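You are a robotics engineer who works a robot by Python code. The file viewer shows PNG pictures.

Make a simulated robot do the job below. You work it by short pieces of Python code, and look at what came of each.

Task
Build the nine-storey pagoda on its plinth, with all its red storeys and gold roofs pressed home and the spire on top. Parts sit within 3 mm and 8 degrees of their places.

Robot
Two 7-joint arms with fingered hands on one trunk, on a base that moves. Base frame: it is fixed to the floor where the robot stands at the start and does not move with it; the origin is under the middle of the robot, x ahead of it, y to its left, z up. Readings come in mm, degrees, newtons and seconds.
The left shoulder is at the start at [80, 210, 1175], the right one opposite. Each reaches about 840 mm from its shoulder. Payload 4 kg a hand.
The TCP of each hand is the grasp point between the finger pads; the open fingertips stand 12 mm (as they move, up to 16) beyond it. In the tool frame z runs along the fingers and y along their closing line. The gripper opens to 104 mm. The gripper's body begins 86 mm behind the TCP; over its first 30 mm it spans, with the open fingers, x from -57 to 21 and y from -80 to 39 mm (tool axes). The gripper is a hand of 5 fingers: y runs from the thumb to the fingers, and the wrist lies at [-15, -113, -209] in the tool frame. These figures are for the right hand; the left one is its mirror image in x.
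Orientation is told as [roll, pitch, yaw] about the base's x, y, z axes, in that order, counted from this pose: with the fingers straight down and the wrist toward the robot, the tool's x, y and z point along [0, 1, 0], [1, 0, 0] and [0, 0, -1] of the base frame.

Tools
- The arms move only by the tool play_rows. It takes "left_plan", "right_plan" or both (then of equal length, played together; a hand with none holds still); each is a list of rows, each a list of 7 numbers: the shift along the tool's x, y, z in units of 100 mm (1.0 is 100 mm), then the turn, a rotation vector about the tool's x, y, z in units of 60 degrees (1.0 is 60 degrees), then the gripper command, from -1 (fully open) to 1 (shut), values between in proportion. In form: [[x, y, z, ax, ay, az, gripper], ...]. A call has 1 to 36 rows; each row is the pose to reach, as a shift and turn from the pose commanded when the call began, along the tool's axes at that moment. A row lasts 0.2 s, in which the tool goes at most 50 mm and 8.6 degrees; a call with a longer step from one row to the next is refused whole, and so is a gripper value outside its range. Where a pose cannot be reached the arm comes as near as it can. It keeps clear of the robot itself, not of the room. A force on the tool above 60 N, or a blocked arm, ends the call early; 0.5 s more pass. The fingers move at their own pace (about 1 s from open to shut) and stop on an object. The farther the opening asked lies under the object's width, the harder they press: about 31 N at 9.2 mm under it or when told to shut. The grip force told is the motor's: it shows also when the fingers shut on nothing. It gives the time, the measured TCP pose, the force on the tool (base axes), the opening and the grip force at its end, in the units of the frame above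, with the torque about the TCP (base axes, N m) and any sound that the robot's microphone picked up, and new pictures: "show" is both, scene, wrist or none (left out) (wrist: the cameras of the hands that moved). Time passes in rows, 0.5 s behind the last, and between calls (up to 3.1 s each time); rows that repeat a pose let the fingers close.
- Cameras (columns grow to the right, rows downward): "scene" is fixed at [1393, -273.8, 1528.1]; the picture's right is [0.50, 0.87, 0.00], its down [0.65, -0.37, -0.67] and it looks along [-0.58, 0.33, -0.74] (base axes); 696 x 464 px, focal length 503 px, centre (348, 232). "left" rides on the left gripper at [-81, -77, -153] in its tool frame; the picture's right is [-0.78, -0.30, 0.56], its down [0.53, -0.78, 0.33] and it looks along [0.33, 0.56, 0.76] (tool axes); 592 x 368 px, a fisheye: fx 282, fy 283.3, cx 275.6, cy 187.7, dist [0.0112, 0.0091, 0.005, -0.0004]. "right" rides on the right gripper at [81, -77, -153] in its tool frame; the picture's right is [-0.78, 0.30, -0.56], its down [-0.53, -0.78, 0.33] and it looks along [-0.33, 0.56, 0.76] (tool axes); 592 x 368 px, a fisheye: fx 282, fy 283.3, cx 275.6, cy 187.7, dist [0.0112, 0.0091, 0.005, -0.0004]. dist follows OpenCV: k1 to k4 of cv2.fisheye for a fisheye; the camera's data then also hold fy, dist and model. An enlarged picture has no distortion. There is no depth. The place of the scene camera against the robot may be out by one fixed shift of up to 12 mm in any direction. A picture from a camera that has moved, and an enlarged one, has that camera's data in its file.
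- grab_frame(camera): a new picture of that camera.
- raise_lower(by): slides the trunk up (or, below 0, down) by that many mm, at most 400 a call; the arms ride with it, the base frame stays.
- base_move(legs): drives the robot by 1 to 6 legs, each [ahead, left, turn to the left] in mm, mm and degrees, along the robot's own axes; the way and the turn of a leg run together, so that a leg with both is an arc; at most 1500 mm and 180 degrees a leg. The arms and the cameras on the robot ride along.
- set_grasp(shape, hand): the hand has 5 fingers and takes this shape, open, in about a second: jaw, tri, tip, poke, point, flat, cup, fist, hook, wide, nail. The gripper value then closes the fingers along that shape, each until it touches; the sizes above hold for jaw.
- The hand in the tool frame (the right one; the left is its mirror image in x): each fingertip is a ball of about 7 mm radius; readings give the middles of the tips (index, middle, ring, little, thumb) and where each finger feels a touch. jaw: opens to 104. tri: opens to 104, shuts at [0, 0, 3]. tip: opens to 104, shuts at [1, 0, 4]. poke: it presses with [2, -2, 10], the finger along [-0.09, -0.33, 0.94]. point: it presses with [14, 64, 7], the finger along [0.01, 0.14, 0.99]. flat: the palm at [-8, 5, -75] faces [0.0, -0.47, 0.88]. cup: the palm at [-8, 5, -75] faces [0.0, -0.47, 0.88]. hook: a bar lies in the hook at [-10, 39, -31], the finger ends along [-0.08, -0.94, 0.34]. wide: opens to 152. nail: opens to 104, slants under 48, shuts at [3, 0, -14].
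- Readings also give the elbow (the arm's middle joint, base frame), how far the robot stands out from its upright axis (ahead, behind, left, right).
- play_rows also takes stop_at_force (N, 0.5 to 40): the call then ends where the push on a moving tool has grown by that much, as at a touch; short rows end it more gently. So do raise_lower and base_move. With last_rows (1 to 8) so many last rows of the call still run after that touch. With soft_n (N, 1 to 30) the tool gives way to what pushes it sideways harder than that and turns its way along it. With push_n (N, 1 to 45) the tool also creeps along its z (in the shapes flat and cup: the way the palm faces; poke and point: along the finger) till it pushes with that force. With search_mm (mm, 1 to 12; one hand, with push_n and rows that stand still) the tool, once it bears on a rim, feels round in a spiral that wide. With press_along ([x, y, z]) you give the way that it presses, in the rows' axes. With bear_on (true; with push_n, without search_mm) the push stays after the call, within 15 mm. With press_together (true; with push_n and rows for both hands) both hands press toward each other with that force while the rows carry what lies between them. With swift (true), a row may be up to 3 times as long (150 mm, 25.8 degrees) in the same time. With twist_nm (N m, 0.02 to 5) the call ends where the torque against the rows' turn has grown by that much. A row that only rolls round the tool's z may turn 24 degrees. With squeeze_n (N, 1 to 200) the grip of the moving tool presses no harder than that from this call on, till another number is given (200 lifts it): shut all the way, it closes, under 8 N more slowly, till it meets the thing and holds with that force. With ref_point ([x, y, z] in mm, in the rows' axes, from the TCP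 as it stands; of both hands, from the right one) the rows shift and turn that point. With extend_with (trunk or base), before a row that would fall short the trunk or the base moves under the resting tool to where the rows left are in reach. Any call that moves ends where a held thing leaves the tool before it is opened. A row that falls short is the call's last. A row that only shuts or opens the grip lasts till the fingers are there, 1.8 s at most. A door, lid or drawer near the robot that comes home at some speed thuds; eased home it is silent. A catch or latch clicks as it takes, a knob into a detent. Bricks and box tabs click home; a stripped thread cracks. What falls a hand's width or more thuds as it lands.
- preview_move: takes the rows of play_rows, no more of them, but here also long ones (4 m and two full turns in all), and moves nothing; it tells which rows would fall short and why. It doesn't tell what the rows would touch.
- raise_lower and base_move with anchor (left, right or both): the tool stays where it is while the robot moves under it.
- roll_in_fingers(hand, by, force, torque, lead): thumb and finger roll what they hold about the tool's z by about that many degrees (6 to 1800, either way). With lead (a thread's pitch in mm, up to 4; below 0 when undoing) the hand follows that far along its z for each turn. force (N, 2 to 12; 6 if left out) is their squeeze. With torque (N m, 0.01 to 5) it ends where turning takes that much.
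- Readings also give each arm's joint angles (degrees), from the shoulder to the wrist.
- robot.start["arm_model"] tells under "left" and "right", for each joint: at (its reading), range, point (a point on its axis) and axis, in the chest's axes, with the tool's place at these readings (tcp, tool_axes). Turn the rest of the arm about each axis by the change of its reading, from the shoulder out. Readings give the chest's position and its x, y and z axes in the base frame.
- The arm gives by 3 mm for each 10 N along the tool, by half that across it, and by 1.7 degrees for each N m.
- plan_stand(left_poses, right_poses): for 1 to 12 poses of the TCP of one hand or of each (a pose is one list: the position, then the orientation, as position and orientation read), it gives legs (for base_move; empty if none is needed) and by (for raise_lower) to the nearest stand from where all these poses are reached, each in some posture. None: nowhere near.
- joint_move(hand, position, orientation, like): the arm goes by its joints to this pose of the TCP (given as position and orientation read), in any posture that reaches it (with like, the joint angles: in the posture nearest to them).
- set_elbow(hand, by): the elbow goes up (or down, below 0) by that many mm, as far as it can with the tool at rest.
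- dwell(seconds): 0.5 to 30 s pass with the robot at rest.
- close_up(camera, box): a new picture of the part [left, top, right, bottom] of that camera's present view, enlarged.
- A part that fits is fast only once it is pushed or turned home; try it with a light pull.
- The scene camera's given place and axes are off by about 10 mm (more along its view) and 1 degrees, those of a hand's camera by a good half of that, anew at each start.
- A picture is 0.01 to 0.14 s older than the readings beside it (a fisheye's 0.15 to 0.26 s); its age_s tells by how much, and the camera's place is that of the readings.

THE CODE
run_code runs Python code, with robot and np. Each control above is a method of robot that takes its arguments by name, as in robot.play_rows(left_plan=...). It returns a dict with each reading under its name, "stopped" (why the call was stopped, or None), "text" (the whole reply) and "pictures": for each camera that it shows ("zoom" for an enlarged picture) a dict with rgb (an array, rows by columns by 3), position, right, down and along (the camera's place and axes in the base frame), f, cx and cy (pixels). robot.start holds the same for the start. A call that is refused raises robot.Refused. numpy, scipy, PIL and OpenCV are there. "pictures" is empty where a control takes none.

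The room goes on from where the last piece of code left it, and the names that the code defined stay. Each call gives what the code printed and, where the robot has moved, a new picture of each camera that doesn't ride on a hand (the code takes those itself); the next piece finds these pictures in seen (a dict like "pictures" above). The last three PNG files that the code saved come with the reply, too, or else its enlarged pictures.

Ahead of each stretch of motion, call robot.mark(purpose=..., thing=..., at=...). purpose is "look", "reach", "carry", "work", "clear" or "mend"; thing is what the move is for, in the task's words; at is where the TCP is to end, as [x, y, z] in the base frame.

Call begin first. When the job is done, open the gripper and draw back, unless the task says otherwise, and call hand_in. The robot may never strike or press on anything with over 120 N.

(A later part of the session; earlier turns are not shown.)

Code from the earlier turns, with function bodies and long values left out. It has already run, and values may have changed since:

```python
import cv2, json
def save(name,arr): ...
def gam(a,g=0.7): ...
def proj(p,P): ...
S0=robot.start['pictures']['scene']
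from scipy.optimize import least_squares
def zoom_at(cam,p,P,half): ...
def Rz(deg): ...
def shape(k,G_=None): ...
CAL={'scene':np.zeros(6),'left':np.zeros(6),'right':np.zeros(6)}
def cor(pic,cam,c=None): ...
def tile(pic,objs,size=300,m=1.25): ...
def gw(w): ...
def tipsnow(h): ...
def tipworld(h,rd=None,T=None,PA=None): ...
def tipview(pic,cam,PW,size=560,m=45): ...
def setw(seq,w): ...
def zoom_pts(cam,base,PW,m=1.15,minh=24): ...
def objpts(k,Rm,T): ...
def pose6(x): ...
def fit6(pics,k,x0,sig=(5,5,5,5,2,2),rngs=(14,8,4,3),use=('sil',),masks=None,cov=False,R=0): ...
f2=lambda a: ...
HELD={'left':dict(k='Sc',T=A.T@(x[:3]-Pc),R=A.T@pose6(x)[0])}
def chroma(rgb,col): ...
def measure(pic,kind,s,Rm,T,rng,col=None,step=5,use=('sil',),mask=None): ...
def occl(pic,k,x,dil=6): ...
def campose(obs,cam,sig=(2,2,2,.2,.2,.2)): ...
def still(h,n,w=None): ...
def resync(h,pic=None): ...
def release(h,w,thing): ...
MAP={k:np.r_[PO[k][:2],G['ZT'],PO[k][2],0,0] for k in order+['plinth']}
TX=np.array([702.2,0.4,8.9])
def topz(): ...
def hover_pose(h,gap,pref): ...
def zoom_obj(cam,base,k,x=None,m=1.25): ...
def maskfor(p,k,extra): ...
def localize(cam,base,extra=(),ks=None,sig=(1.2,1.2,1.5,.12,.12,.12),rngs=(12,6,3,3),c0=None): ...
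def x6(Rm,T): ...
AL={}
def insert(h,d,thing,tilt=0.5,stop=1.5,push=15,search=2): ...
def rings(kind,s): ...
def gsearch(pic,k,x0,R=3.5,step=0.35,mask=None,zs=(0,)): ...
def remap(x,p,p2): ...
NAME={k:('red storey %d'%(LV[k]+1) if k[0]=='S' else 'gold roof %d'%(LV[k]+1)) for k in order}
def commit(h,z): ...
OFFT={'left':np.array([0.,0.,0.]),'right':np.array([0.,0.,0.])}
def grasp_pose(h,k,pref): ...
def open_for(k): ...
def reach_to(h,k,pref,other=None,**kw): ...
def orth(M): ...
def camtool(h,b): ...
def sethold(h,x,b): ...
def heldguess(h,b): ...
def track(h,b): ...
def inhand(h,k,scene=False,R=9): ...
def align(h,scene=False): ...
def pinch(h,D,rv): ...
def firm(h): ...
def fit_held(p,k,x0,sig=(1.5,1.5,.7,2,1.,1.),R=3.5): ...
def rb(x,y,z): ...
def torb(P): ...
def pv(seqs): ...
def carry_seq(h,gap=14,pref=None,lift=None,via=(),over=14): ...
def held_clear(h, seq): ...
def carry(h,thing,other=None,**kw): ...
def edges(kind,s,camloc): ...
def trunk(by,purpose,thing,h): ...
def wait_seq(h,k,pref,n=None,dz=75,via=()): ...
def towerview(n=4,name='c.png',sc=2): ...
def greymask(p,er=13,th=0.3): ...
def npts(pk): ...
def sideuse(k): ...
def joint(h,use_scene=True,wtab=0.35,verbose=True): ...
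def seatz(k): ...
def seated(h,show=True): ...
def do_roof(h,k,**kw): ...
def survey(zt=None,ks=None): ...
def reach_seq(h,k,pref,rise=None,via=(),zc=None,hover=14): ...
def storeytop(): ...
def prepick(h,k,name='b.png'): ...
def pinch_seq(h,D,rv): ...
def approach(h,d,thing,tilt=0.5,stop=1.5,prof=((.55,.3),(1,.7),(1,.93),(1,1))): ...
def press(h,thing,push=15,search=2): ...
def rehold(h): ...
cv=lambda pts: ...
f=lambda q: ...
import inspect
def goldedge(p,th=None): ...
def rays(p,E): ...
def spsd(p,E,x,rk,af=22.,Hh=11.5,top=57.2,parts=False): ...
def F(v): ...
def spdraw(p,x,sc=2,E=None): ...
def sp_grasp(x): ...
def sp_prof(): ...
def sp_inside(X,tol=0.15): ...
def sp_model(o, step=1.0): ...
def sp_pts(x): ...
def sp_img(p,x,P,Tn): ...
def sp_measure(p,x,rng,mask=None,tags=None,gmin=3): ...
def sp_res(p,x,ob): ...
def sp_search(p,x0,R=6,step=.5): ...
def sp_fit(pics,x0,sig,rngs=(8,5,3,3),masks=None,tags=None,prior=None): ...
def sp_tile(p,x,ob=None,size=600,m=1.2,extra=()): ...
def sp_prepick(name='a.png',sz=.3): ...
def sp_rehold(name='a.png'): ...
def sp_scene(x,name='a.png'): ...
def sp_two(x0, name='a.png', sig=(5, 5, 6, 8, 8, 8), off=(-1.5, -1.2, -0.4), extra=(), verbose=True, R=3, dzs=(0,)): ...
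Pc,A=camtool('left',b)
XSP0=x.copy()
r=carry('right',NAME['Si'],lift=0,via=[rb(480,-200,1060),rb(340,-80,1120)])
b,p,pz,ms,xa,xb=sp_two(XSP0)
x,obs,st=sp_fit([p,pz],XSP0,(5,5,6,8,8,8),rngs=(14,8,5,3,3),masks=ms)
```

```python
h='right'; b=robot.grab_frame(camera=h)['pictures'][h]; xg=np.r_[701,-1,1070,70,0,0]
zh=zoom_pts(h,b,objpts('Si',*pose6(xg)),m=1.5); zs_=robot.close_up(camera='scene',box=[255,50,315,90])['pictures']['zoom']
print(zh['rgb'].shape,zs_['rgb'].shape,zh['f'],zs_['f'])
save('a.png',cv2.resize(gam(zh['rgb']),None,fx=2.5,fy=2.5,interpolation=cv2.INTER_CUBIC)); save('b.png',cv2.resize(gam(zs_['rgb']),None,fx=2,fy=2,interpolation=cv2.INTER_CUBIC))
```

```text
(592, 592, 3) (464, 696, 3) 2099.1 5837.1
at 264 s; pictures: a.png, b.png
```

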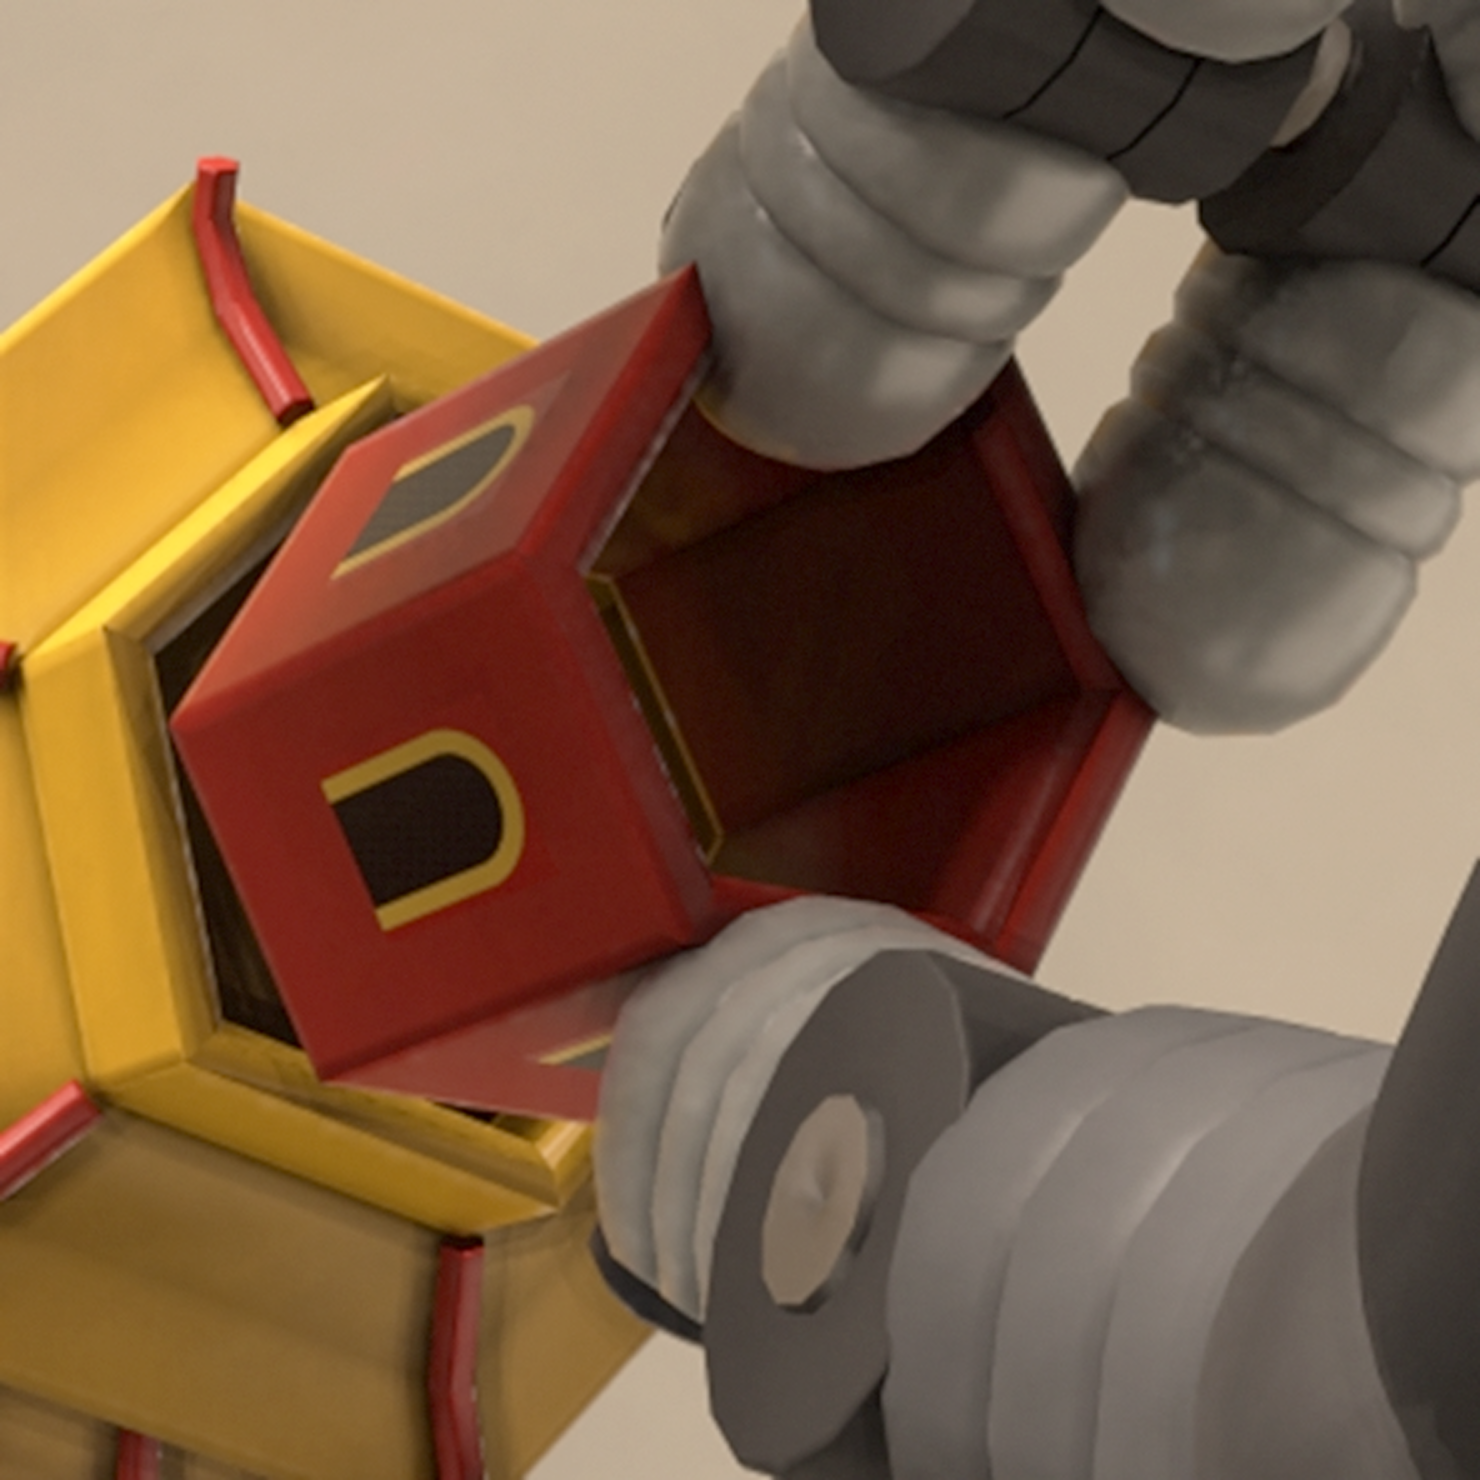

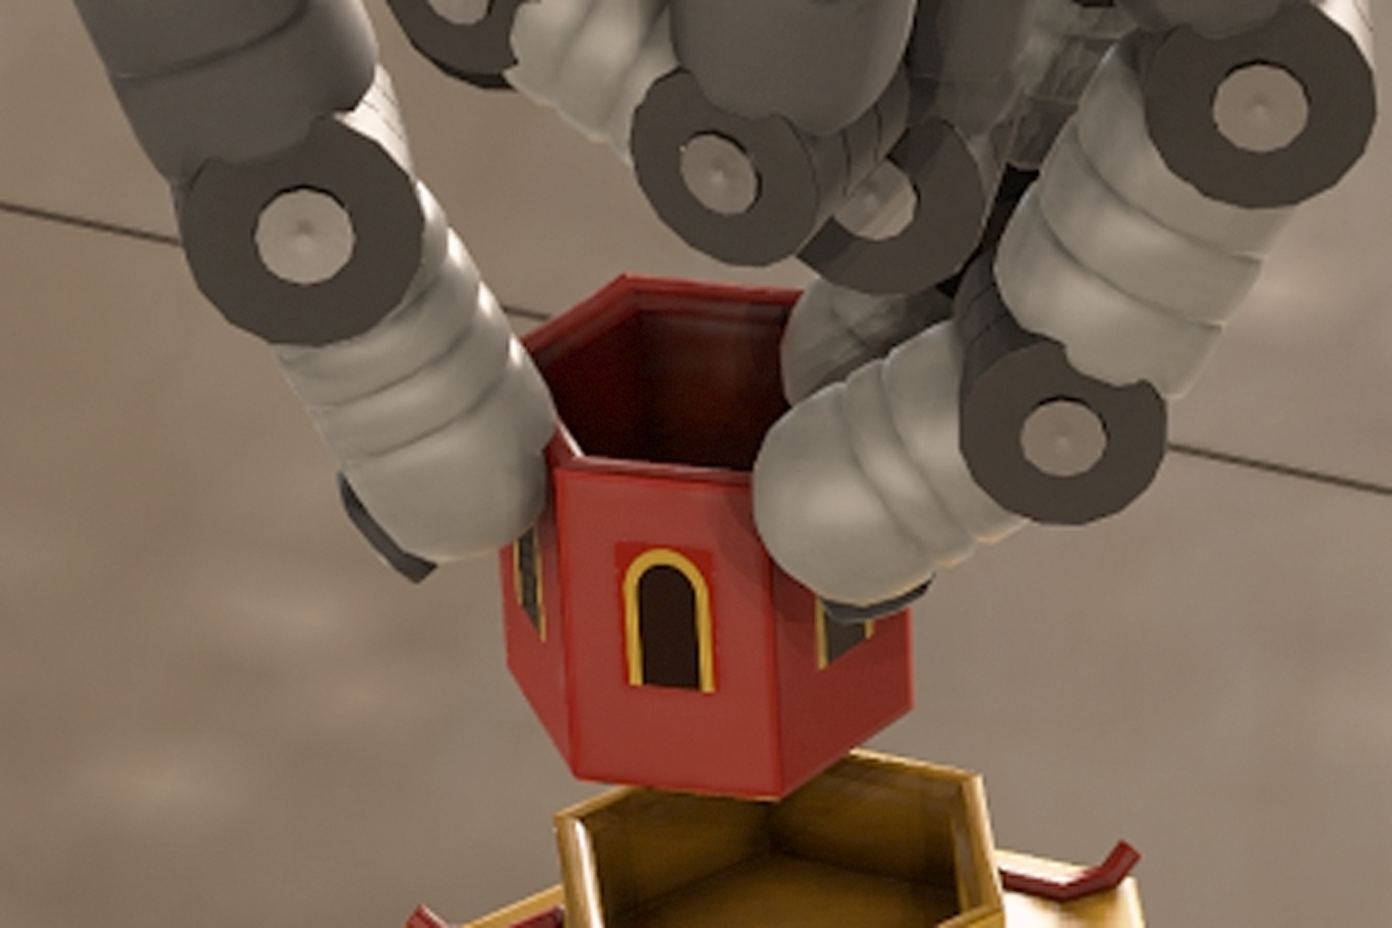

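```python
ph=cor(zh,'right',CAL['right']+AL['c']); psn=cor(zs_,'scene')
def cornerfit(k,views,x0):
    kind,s=shape(k); rg=rings(kind,s); x=np.array(x0,float)
    for it in range(4):
        Rm,T=pose6(x); idx=[]
        for p,sc,L in views:
            idx.append([int(np.argmin(np.linalg.norm(proj(p,T+rg[n]@Rm.T)-((np.array(uv)+.5)/sc-.5),axis=1))) for n,uv in L])
        def f(x):
            Rm,T=pose6(x); return np.concatenate([proj(p,T+Rm@rg[n][i])[0]-((np.array(uv)+.5)/sc-.5) for (p,sc,L),I in zip(views,idx) for (n,uv),i in zip(L,I)])
        r=least_squares(f,x,loss='soft_l1'); x=r.x
    print(f2(x),idx,r.fun.round(1).tolist()); return x
V=[(ph,2.5,[('bot',(350,445)),('bot',(170,722)),('bot',(320,1080)),('top',(697,260)),('top',(520,555)),('top',(695,945)),('top',(1160,712))]),
   (psn,2,[('bot',(507,665)),('bot',(575,780)),('bot',(780,802)),('bot',(914,708)),('top',(625,273)),('top',(555,465))])]
xc=cornerfit('Si',V,np.r_[700,-1,1070,83,0,0])
AL['x']=xc.copy(); dj,xj=joint('right'); Pc,A=camtool('right',b); print(f2(xj),A.T@(xj[:3]-Pc))
```

```text
[697.11, -1.28, 1070.77, 84.19, -1.62, 4.42] [[0, 1, 2, 0, 1, 2, 4], [2, 3, 4, 5, 1, 3]] [-0.7, -6.7, 1.5, -3.5, 4.0, -4.5, -1.6, -1.6, 0.1, 1.4, -0.8, 0.4, 3.1, -12.5, -2.4, -0.9, -2.6, -0.1, -2.2, 0.8, -2.1, 1.2, -0.8, 1.2, -0.5, 8.5]
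 scene search ([-0.6, 0.9, 0.0], np.float64(1.11))
joint True dx,dy,gap,dyaw [5.3, 1.56, 13.12, -13.26] tilt [0.62, 1.12] sd [0.18, 0.18, 0.16, 1.0] c [1.14, 0.71, -1.42, 0.11, 0.03, -0.01] sh [1.08, 1.84] {'held': (68, 1.13), 'hRd': (122, 0.87), 'hRi': (124, 0.34), 'hRb': (133, 0.36), 'hRe': (143, 0.34), 'Sheld': (51, 0.56), 'SRb': (54, 0.29), 'SRe': (100, 0.69)}
[697.4, -1.11, 1071.25, 82.95, 0.62, 1.12] [ 4.6 -1.8 30. ]
at 264 s; pictures: a.png
```

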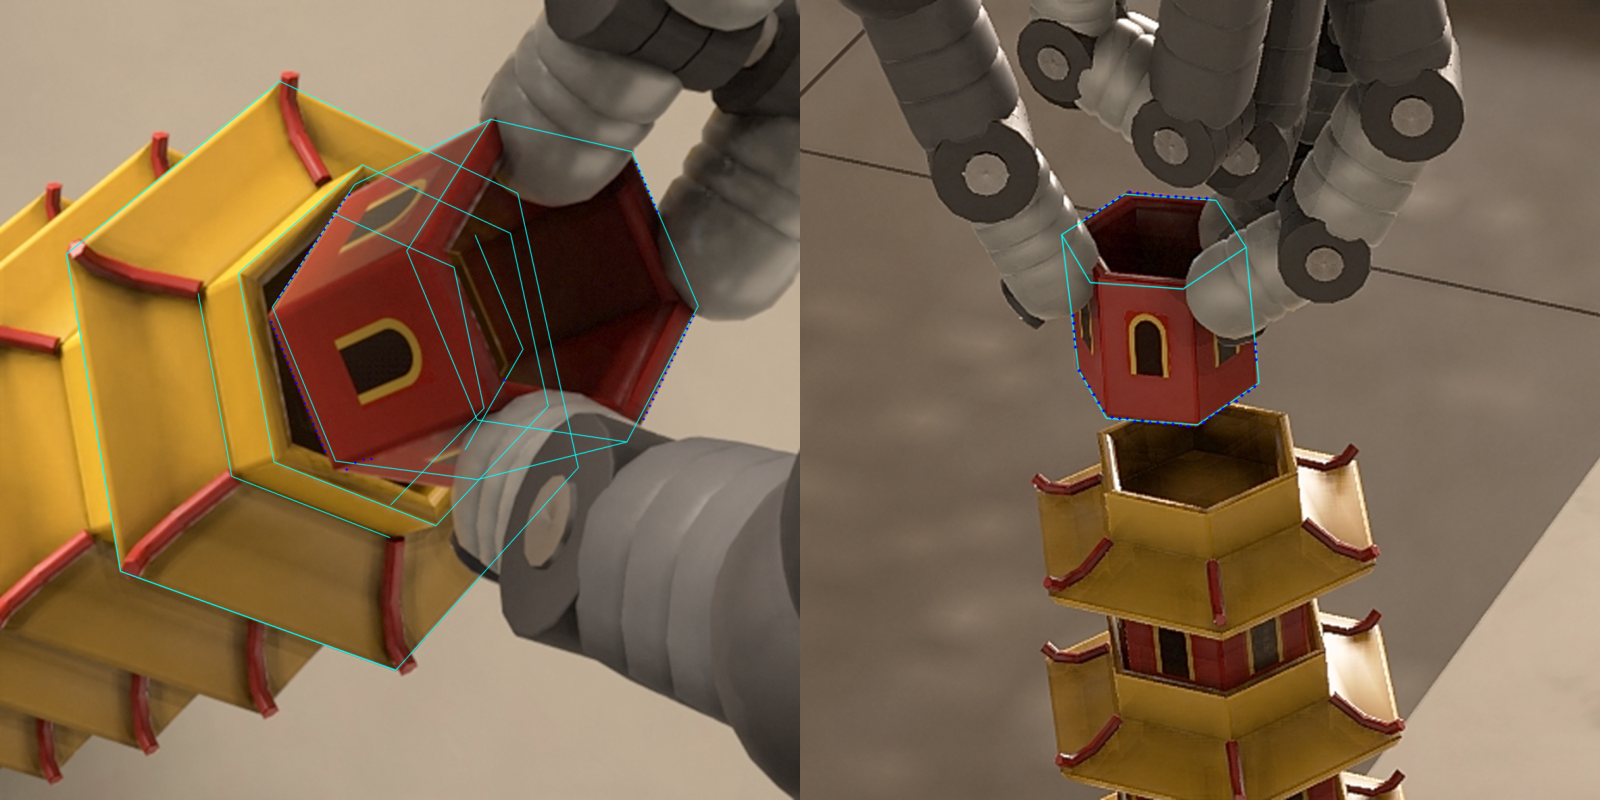

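```python
src=inspect.getsource(joint).replace("def joint(h,use_scene=True,wtab=0.35,verbose=True):","def joint2(h,use_scene=True,wtab=0.35,ts=4.,ys=6.):").replace("v0=np.r_[AL['x'][:4],0,0,np.zeros(8)]","v0=np.r_[AL['x'],np.zeros(8)]").replace("sg=np.array([5,5,5,3,1,1,","sg=np.array([5,5,5,ys,ts,ts,").replace("enumerate((4,3,3))","enumerate((7,5,3,3))")
src=src.replace("use=('sil','isil','any'),mask=greymask(p)))","use=('sil','isil','any','aux'),mask=greymask(p)))").replace("else ('sil',),mask=greymask(ps,7)","else ('sil','any'),mask=greymask(ps,7)")
exec(src); JSRC=src
AL['x']=xc.copy(); dj,xj=joint2('right'); print(f2(xj),A.T@(xj[:3]-Pc))
print([e for e in edges('S',shape('Si')[1],pose6(xj)[0].T@(ph['position']-xj[:3]))])
```

```text
scene search ([-0.6, 0.9, 0.0], np.float64(1.11))
joint True dx,dy,gap,dyaw [6.13, 2.53, 13.09, -12.6] tilt [-2.3, 4.75] sd [0.19, 0.16, 0.16, 0.85] c [1.14, 0.7, -1.43, 0.11, 0.03, -0.01] sh [1.18, 1.76] {'held': (94, 0.44), 'hRd': (122, 0.93), 'hRi': (122, 0.32), 'hRb': (133, 0.39), 'hRe': (146, 0.37), 'Sheld': (47, 0.84), 'SRb': (54, 0.33), 'SRe': (99, 0.77)}
[696.57, -2.08, 1071.22, 82.28, -2.3, 4.75] [ 4.9 -3.  30. ]
[('bot', 0, 'bot', 1, 0.08, 0.92, 'sil'), ('top', 0, 'top', 1, 0.1, 0.9, 'rim'), ('bot', 1, 'bot', 2, 0.08, 0.92, 'sil'), ('top', 1, 'top', 2, 0.1, 0.9, 'rim'), ('bot', 2, 'bot', 3, 0.08, 0.92, 'sil'), ('top', 2, 'top', 3, 0.1, 0.9, 'rim'), ('top', 3, 'bot', 3, 0.15, 0.85, 'aux'), ('top', 3, 'top', 4, 0.08, 0.92, 'sil'), ('top', 4, 'top', 5, 0.08, 0.92, 'sil'), ('top', 5, 'top', 0, 0.08, 0.92, 'sil'), ('top', 0, 'bot', 0, 0.15, 0.85, 'aux'), ('ib', 4, 'ib', 5, np.float64(0.08), np.float64(0.92), 'isil')]
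at 264 s; pictures: a.png
```

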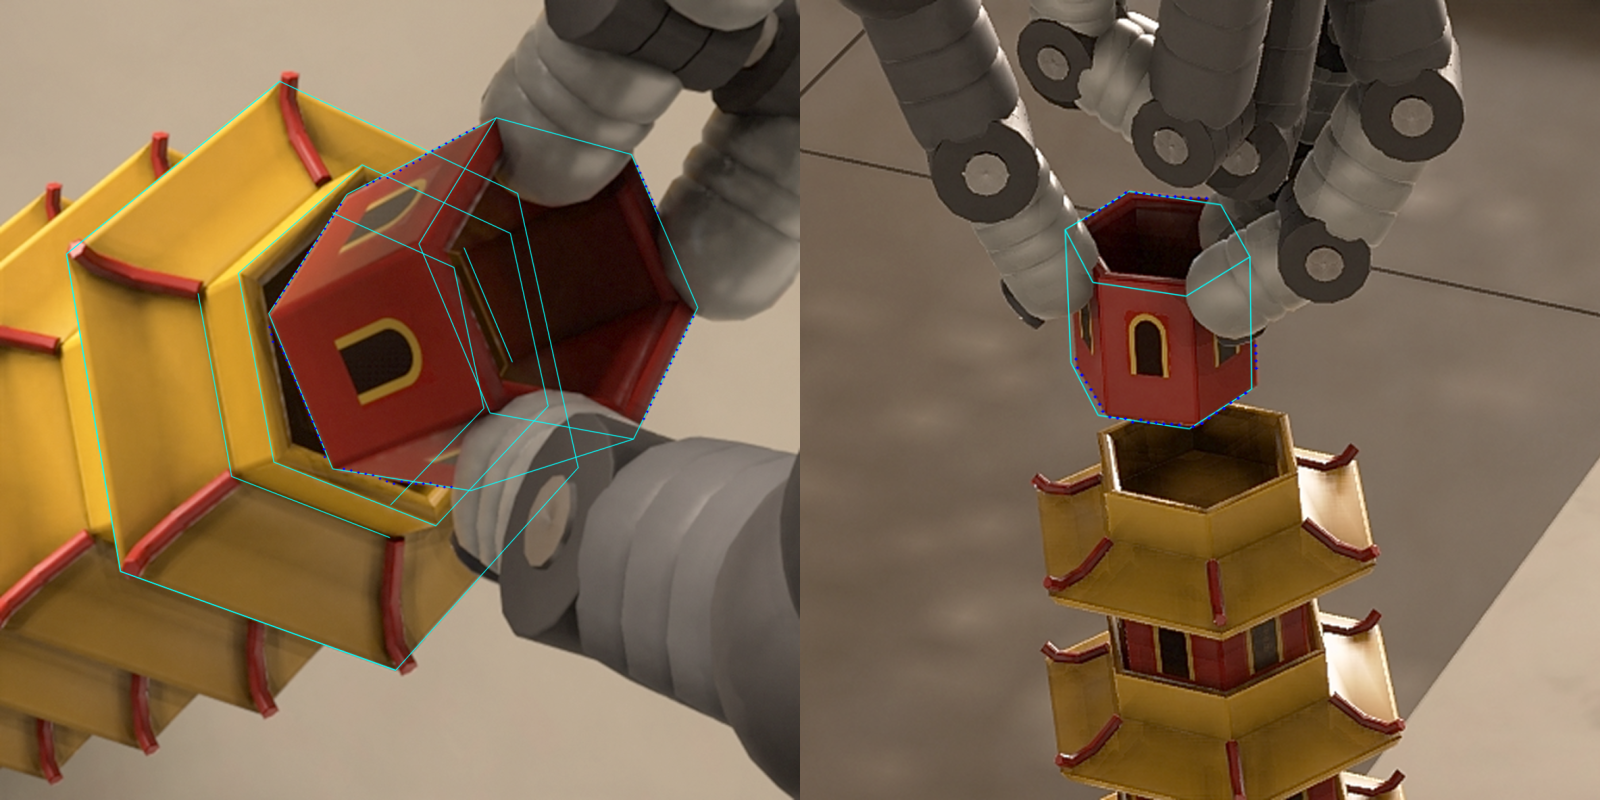

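```python
xs1,pk1,st1=fit6([psn],'Si',xj,sig=(5,5,.3,6,5,5),rngs=(10,6,4,3),use=('sil',),masks=[greymask(psn,9)]); print('scene',f2(xs1),st1)
xh1,pk2,st2=fit6([ph],'Si',xj,sig=(5,5,.3,6,5,5),rngs=(10,6,4,3),use=('sil',),masks=[greymask(ph)]); print('hand',f2(xh1),st2)
xh2,pk3,st3=fit6([ph],'Si',xj,sig=(5,5,3,6,5,5),rngs=(10,6,4,3),use=('sil','aux'),masks=[greymask(ph)]); print('hand+aux',f2(xh2),st3)
k,s=shape('Si')
save('a.png',np.hstack([tile(psn,[(k,s,*pose6(xs1),pk1[0])],750),tile(ph,[(k,s,*pose6(xh2),pk3[0])],750)]))
print(b.get('age_s'),zs_.get('age_s'),zh.get('age_s'), tipsnow('right')[[0,1,4]])
```

```text
scene [697.82, -1.23, 1071.21, 83.03, -0.6, 3.67] {'n': [82], 'med': [0.29], 'sd': [0.54, 0.22, 0.29, 1.02, 0.86, 0.9]}
hand [696.48, -2.16, 1071.29, 82.25, -2.64, 4.64] {'n': [98], 'med': [0.36], 'sd': [0.14, 0.1, 0.28, 0.5, 0.72, 0.75]}
hand+aux [696.51, -2.18, 1071.23, 82.2, -2.63, 4.66] {'n': [119], 'med': [0.31], 'sd': [0.17, 0.09, 0.49, 0.54, 0.72, 1.07]}
0.211 0.116 0.211 [[ 10.4   8.6   4.8]
 [-10.2   7.9   3.8]
 [ -1.6 -21.2   3.8]]
at 264 s; pictures: scene, a.png
```

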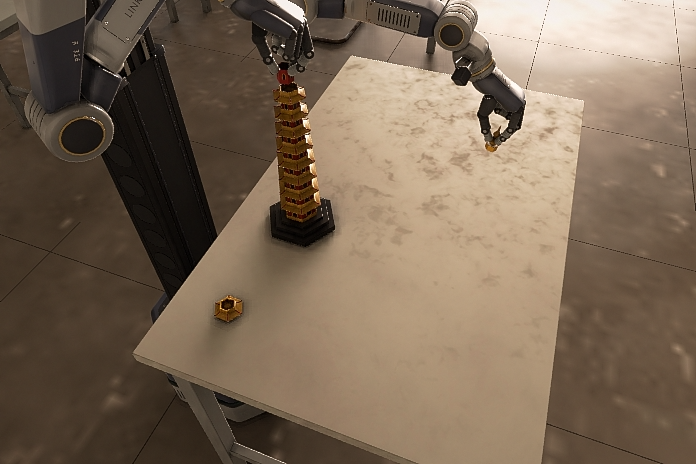

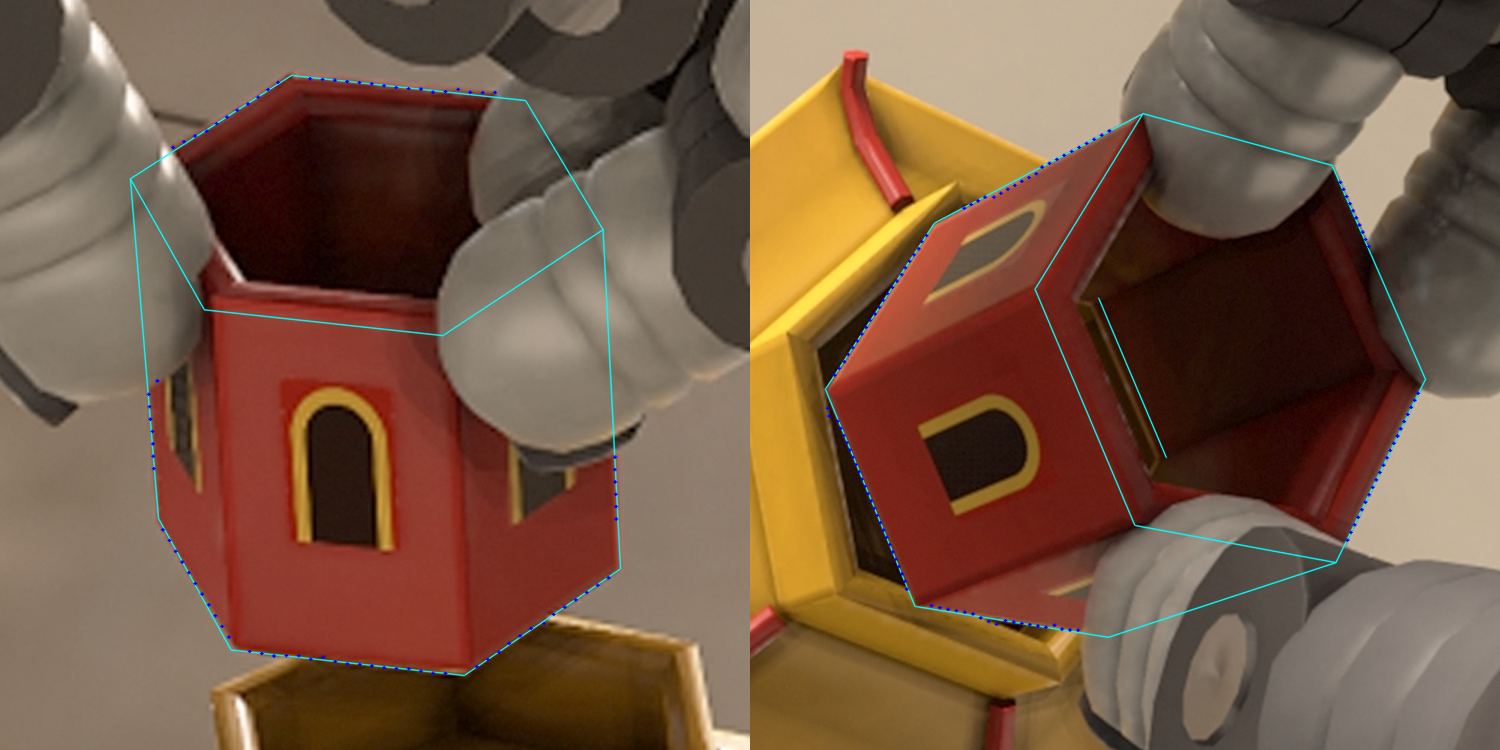

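```python
xm=np.r_[696.9,-1.8,1071.2,82.5,-1.9,4.3]; AL['x']=xm
p0=cor(zh,'right'); sethold('right',remap(xm,ph,p0),b); print(HELD['right']['T'])
dm=np.r_[TX[:2]-xm[:2],xm[2]-topz(),(TX[2]-xm[3]+30)%60-30]; print(dm)
r=approach('right',dm,NAME['Si'],tilt=0.9,stop=5,prof=((.4,.2),(.8,.5),(1,.85),(1,1)))
```

```text
[ 5.7 -1.2 31.3]
[  5.8   2.2  13.1 -12.8]
t 266.5 stopped None []
  right [705.2, -3.0, 1094.1] [-1.3, -3.9, 50.3] cmd [ 706.5    1.7 1092.9] F [0.6, -0.2, 4.2] T [0.01, 0.03, -0.01] w 1.9 gf 17.9 tips [[9.7, 4.3, 3.8], [-9.2, 1.2, 1.0], [1.0, -3.9, -0.4]] q [-37.2, -9.3, -33.9, 132.2, -40.4, -97.8, 43.0] elb [696.5, -334.1, 1111.2]
  | left_touch: [[-6.6, 6.4, 5.5], [5.4, 6.4, 11.4], -, -, [-1.3, -6.1, 5.3]]
  | right_touch: [[6.2, -0.1, 3.9], -, -, -, [0.8, -0.7, 4.0]]
  | right joints allow a turn about the tool's z of: [20.0, -100.0]
at 267 s; pictures: scene
```

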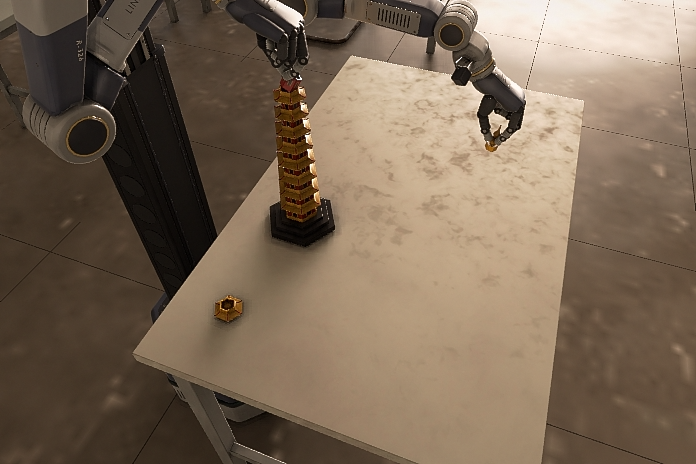

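```python
d=align('right'); dj,xj=joint2('right',ts=2.5)
```

```text
held [699.31, 2.43, 1062.79, 69.34, 1.13, 0.87] {'n': [20], 'med': [1.93], 'sd': [0.42, 0.18, 0.67, 1.24, 0.98, 0.97], 'search': ([-3.5, -1.05, 0.0], np.float64(1.04))} slip [-3.3, -0.4, -0.01, -0.52, 0.09, -0.1]
cam corr [1.01, 1.22, -0.44, 0.04, -0.05, 0.01] sd [0.45, 0.43, 0.39] [('Rb', 57, 0.3), ('Re', 95, 0.2)]
by map: dx,dy,gap,dyaw [2.87, -0.27, 5.2, 0.37] tilt [1.1, 0.83] Pc-CMD [-0.67, -2.75, 1.33] rot [0.42, 0.33, 0.28]
 scene search ([3.9, -0.9, 0.0], np.float64(1.03))
joint True dx,dy,gap,dyaw [3.03, -0.88, 5.39, 2.26] tilt [1.38, 1.24] sd [0.31, 0.17, 0.3, 1.29] c [1.04, 1.1, -0.79, 0.03, -0.07, -0.01] sh [1.33, 2.21] {'held': (60, 1.78), 'hRd': (120, 1.03), 'hRi': (122, 0.94), 'hRb': (126, 0.54), 'hRe': (144, 0.37), 'Sheld': (23, 1.57), 'SRb': (90, 0.43), 'SRe': (87, 1.08)}
at 267 s; pictures: a.png
```

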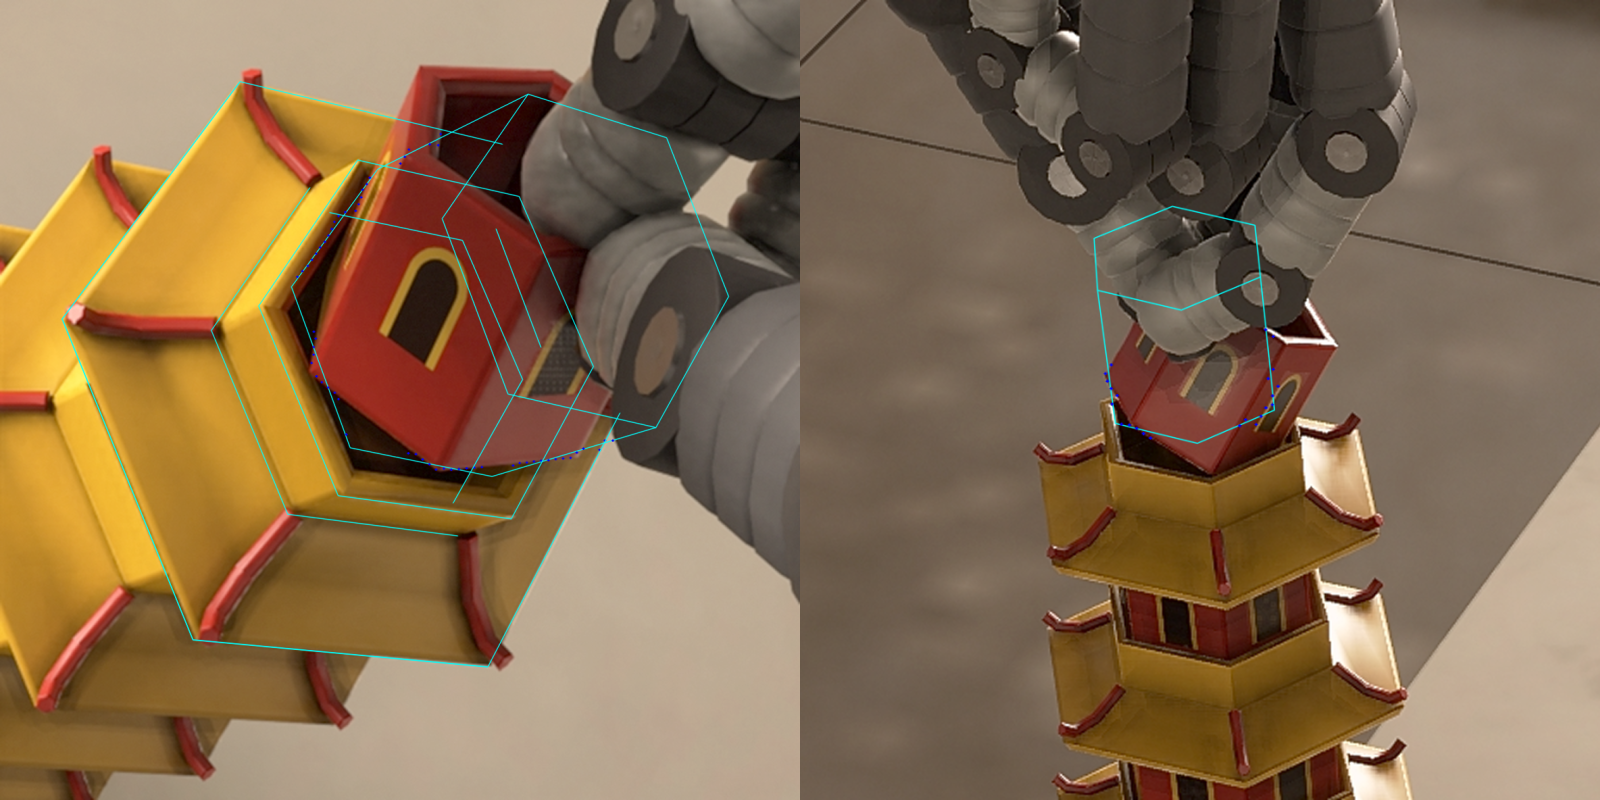

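```python
h='right'; b=robot.grab_frame(camera=h)['pictures'][h]; xg=np.r_[704,4,1060,70,0,0]
zh=zoom_pts(h,b,objpts('Si',*pose6(xg)),m=1.8); zs_=robot.close_up(camera='scene',box=[260,60,320,100])['pictures']['zoom']
ph=cor(zh,'right',CAL['right']+AL['c']); psn=cor(zs_,'scene')
save('a.png',cv2.resize(gam(zh['rgb']),None,fx=2.5,fy=2.5,interpolation=cv2.INTER_CUBIC)); save('b.png',cv2.resize(gam(zs_['rgb']),None,fx=2,fy=2,interpolation=cv2.INTER_CUBIC))
bl=robot.grab_frame(camera='left')['pictures']['left']; save('c.png',gam(bl['rgb'])); print(r['text'])
```

```text
time: 266.5
left_position: [839.8, 378.6, 904.7]
left_orientation: [-0.5, 0.0, 44.5]
left_wrist_force: [-0.8, 0.2, -0.5]
left_torque: [-0.03, -0.03, 0.01]
left_grip_width: 7.2
left_gripper_force: 5.1
left_shape: tri
left_fingertips: [[-9.0, 8.1, 3.7], [8.6, 8.4, 5.2], [24.6, -3.8, -65.0], [37.6, -5.0, -70.6], [-4.0, -11.4, 2.2]]
left_touch: [[-6.6, 6.4, 5.5], [5.4, 6.4, 11.4], -, -, [-1.3, -6.1, 5.3]]
left_joint angles: [1.3, 23.9, -2.2, 61.1, -3.1, -48.1, 7.5]
left_elbow: [514.8, 125.3, 1122.0]
right_position: [705.2, -3.0, 1094.1]
right_orientation: [-1.3, -3.9, 50.3]
right_wrist_force: [0.6, -0.2, 4.2]
right_torque: [0.01, 0.03, -0.01]
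right_grip_width: 1.9
right_gripper_force: 17.9
right_shape: tri
right_fingertips: [[9.7, 4.3, 3.8], [-9.2, 1.2, 1.0], [-24.9, -5.0, -65.1], [-37.4, -4.9, -71.3], [1.0, -3.9, -0.4]]
right_touch: [[6.2, -0.1, 3.9], -, -, -, [0.8, -0.7, 4.0]]
right_joint angles: [-37.2, -9.3, -33.9, 132.2, -40.4, -97.8, 43.0]
right_elbow: [696.5, -334.1, 1111.2]
right joints allow a turn about the tool's z of: [20.0, -100.0]
trunk travel left (down, up): [-778.0, 62.0]
robot x, y, heading: [507.1, -163.7, 39.4]
stands out: [647.0, 270.0, 276.0, 332.0]
chest position: [506.9, -156.7, 1402.9]
chest axes: [[0.7716, 0.6361, -0.0014], [-0.6361, 0.7716, -0.0002], [0.0009, 0.001, 1.0]]
at 267 s; pictures: a.png, b.png, c.png
```

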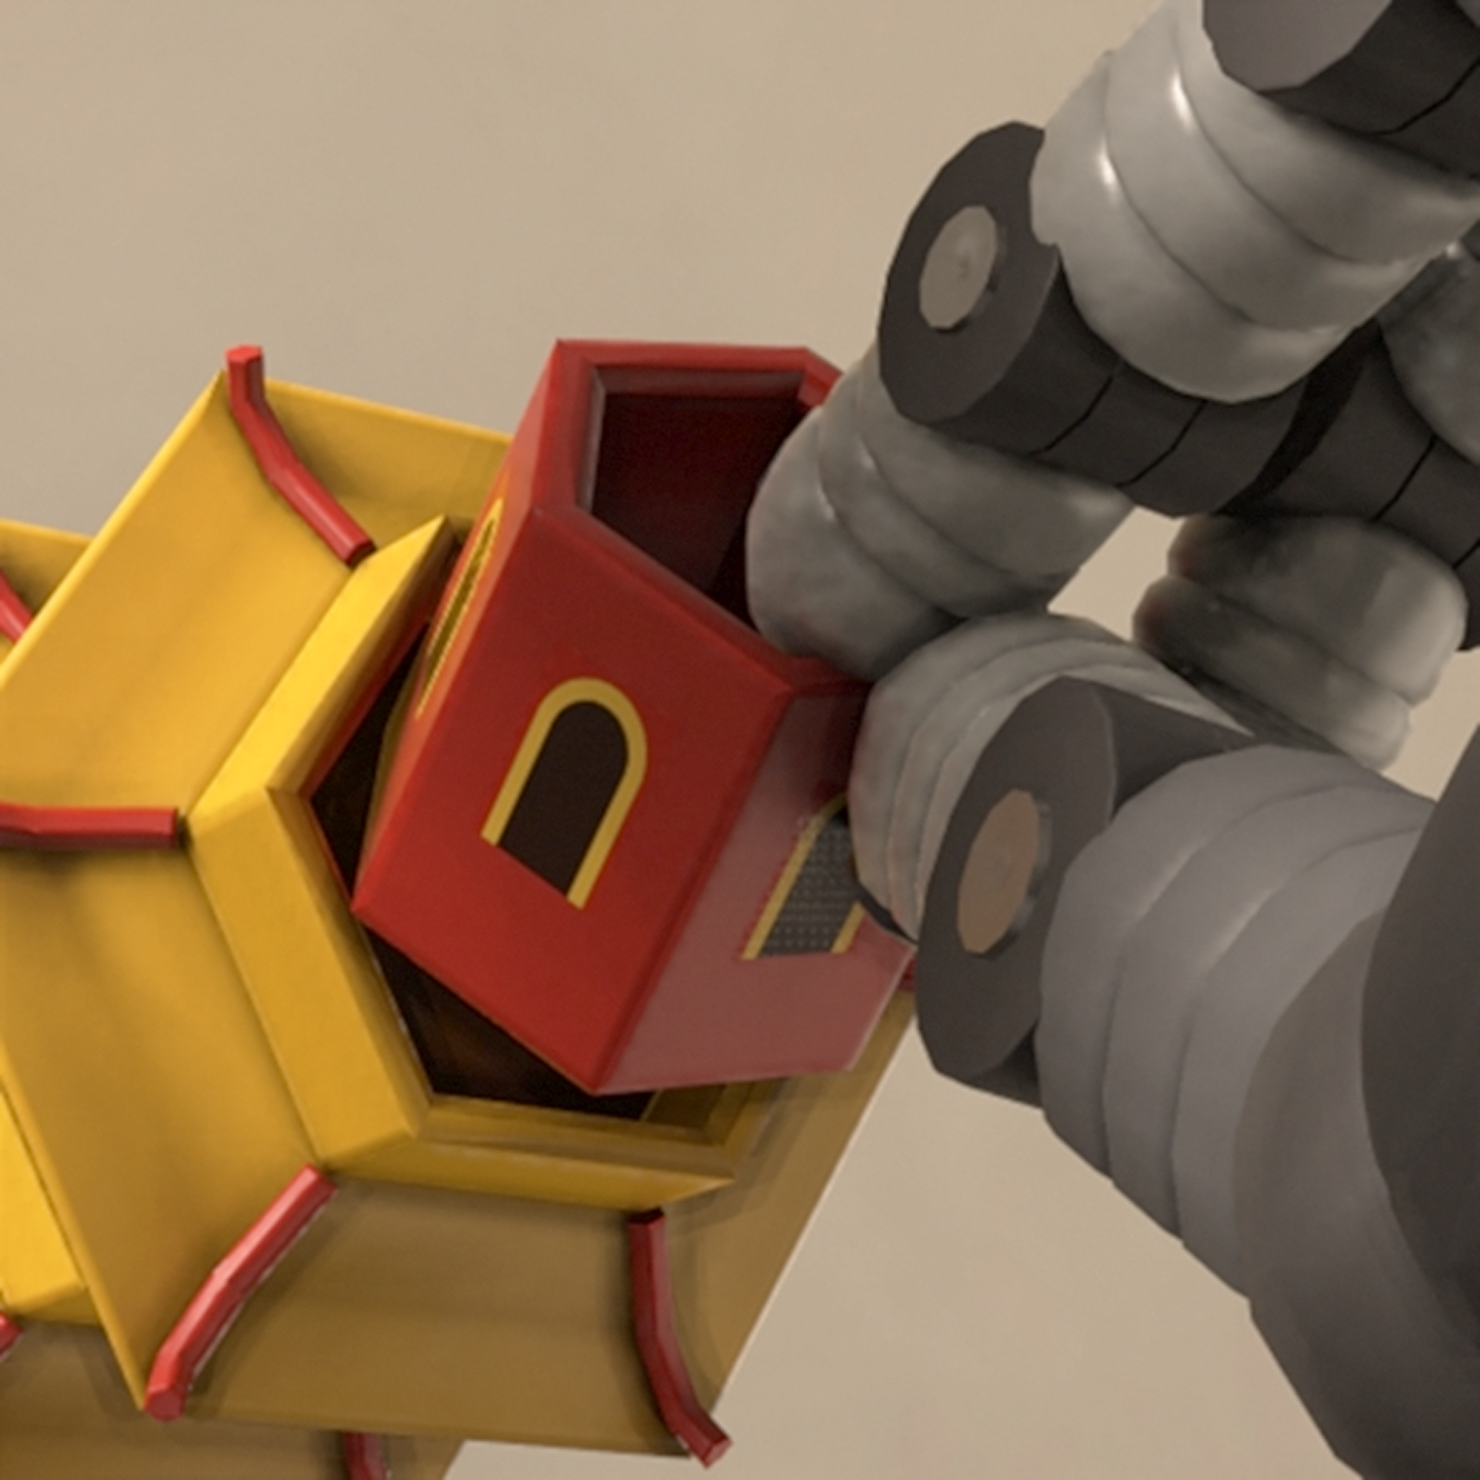

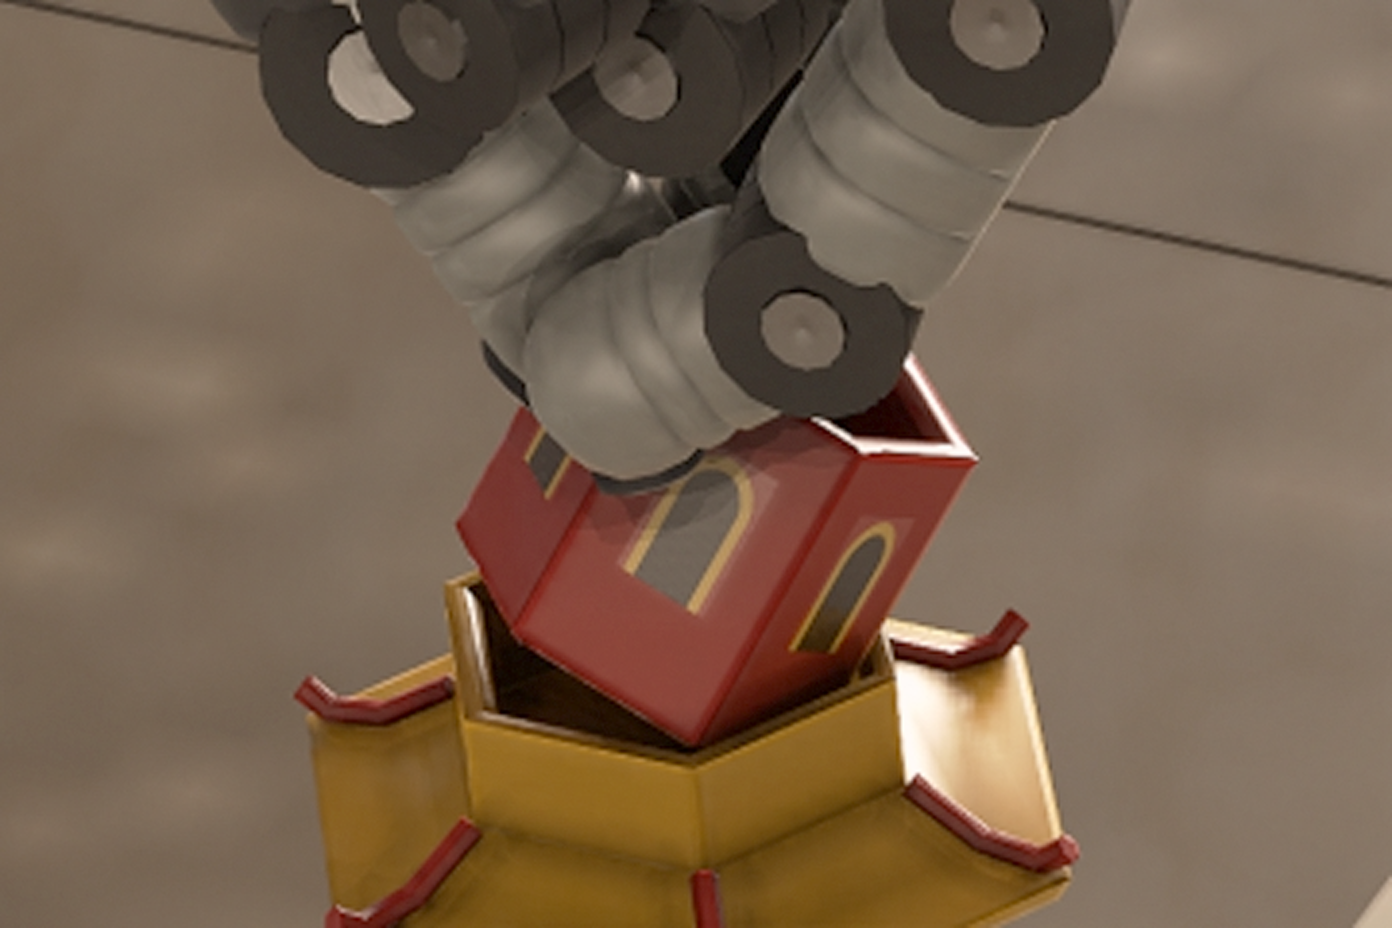

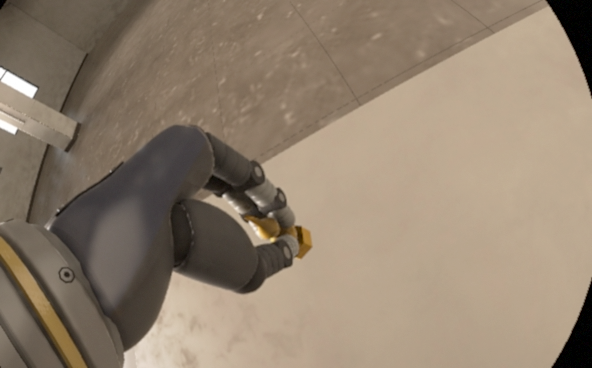

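```python
psn2=dict(psn,cx=psn['cx']+1.2,cy=psn['cy']+1.9)
V=[(ph,2.5,[('bot',(355,910)),('bot',(595,1092)),('bot',(855,1070)),('top',(558,340)),('top',(532,510)),('top',(785,690)),('top',(805,348))]),
   (psn2,2,[('bot',(457,525)),('bot',(517,637)),('bot',(695,747)),('top',(855,452)),('top',(978,460))])]
xc=cornerfit('Si',V,np.r_[703,1,1060,70,-30,14])
xf,pks,st=fit6([ph,psn2],'Si',xc,sig=(2,2,2,4,4,4),rngs=(5,3,3),use=('sil','aux'),masks=[greymask(ph),greymask(psn2,9)]); print(f2(xf),st)
k,s=shape('Si'); Rm,T=pose6(xf); top=('R',shape('Re')[1],*pose6(MAP['Re']),None)
save('a.png',np.hstack([tile(ph,[(k,s,Rm,T,pks[0]),top],750,m=1.5),tile(psn2,[(k,s,Rm,T,pks[1]),top],750,m=1.5)]))
ax=Rm[:,2]; print('tilt',np.degrees(np.arccos(ax[2])),'toward',np.degrees(np.arctan2(ax[1],ax[0])),'topz',topz())
o=np.r_[TX[:2],topz()]
for n in ('bot','top'): print(n,((T+rings(k,s)[n]@Rm.T-o)@Rz(69.7)).round(1).tolist())
Pc,A=camtool('right',b); Pm=Pc+ph['position']-cor(zh,'right')['position']; print('TCP',(Pm-o)@Rz(69.7))
tp=np.array([r['right_fingertips'][i] for i in (0,1,4)])+[0,0,4.5]-OFFT['right']; print('tips',((Pm+tp@A.T-o)@Rz(69.7)).round(1)); print(tipsnow('right')[[0,1,4]])
tc=np.array([r['right_touch'][i] for i in (0,4)])+[0,0,4.5]-OFFT['right']; print('touch',((Pm+tc@A.T-o)@Rz(69.7)).round(1))
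```

```text
[703.25, -2.04, 1059.34, 82.0, -33.65, 4.59] [[1, 2, 3, 0, 1, 2, 5], [2, 3, 4, 4, 5]] [-0.1, -1.8, 1.0, -1.5, 0.1, -4.0, -1.4, -0.7, -1.4, -0.1, 1.1, 1.5, 0.3, -1.9, -2.5, 2.6, -2.6, -0.7, -0.2, -0.5, -0.9, 1.8, -3.6, 1.3]
[703.52, -2.36, 1059.0, 80.46, -34.09, 2.93] {'n': [98, 64], 'med': [0.89, 0.51], 'sd': [0.14, 0.09, 0.09, 0.64, 0.52, 0.57]}
tilt 34.211253258339866 toward 85.07874208963375 topz 1058.1219537456686
bot [[6.8, 7.4, -6.8], [-5.4, 13.0, 0.2], [-14.5, 3.8, 7.8], [-11.5, -10.9, 8.5], [0.7, -16.4, 1.6], [9.8, -7.3, -6.1]]
top [[20.1, 11.1, 13.6], [8.0, 16.6, 20.6], [-1.1, 7.4, 28.2], [1.9, -7.3, 28.9], [14.0, -12.8, 21.9], [23.1, -3.6, 14.3]]
TCP [-1.6 -4.3 36.6]
tips [[  4.7   3.5  28.3]
 [ -4.7 -13.2  31.3]
 [ -6.1  -1.8  32.1]]
[[  8.4   1.    4.7]
 [-11.3  -2.    2.2]
 [ -1.   -6.7   0.5]]
touch [[-0.6  1.7 28. ]
 [-2.9 -3.2 27.9]]
at 267 s; pictures: scene, a.png
```

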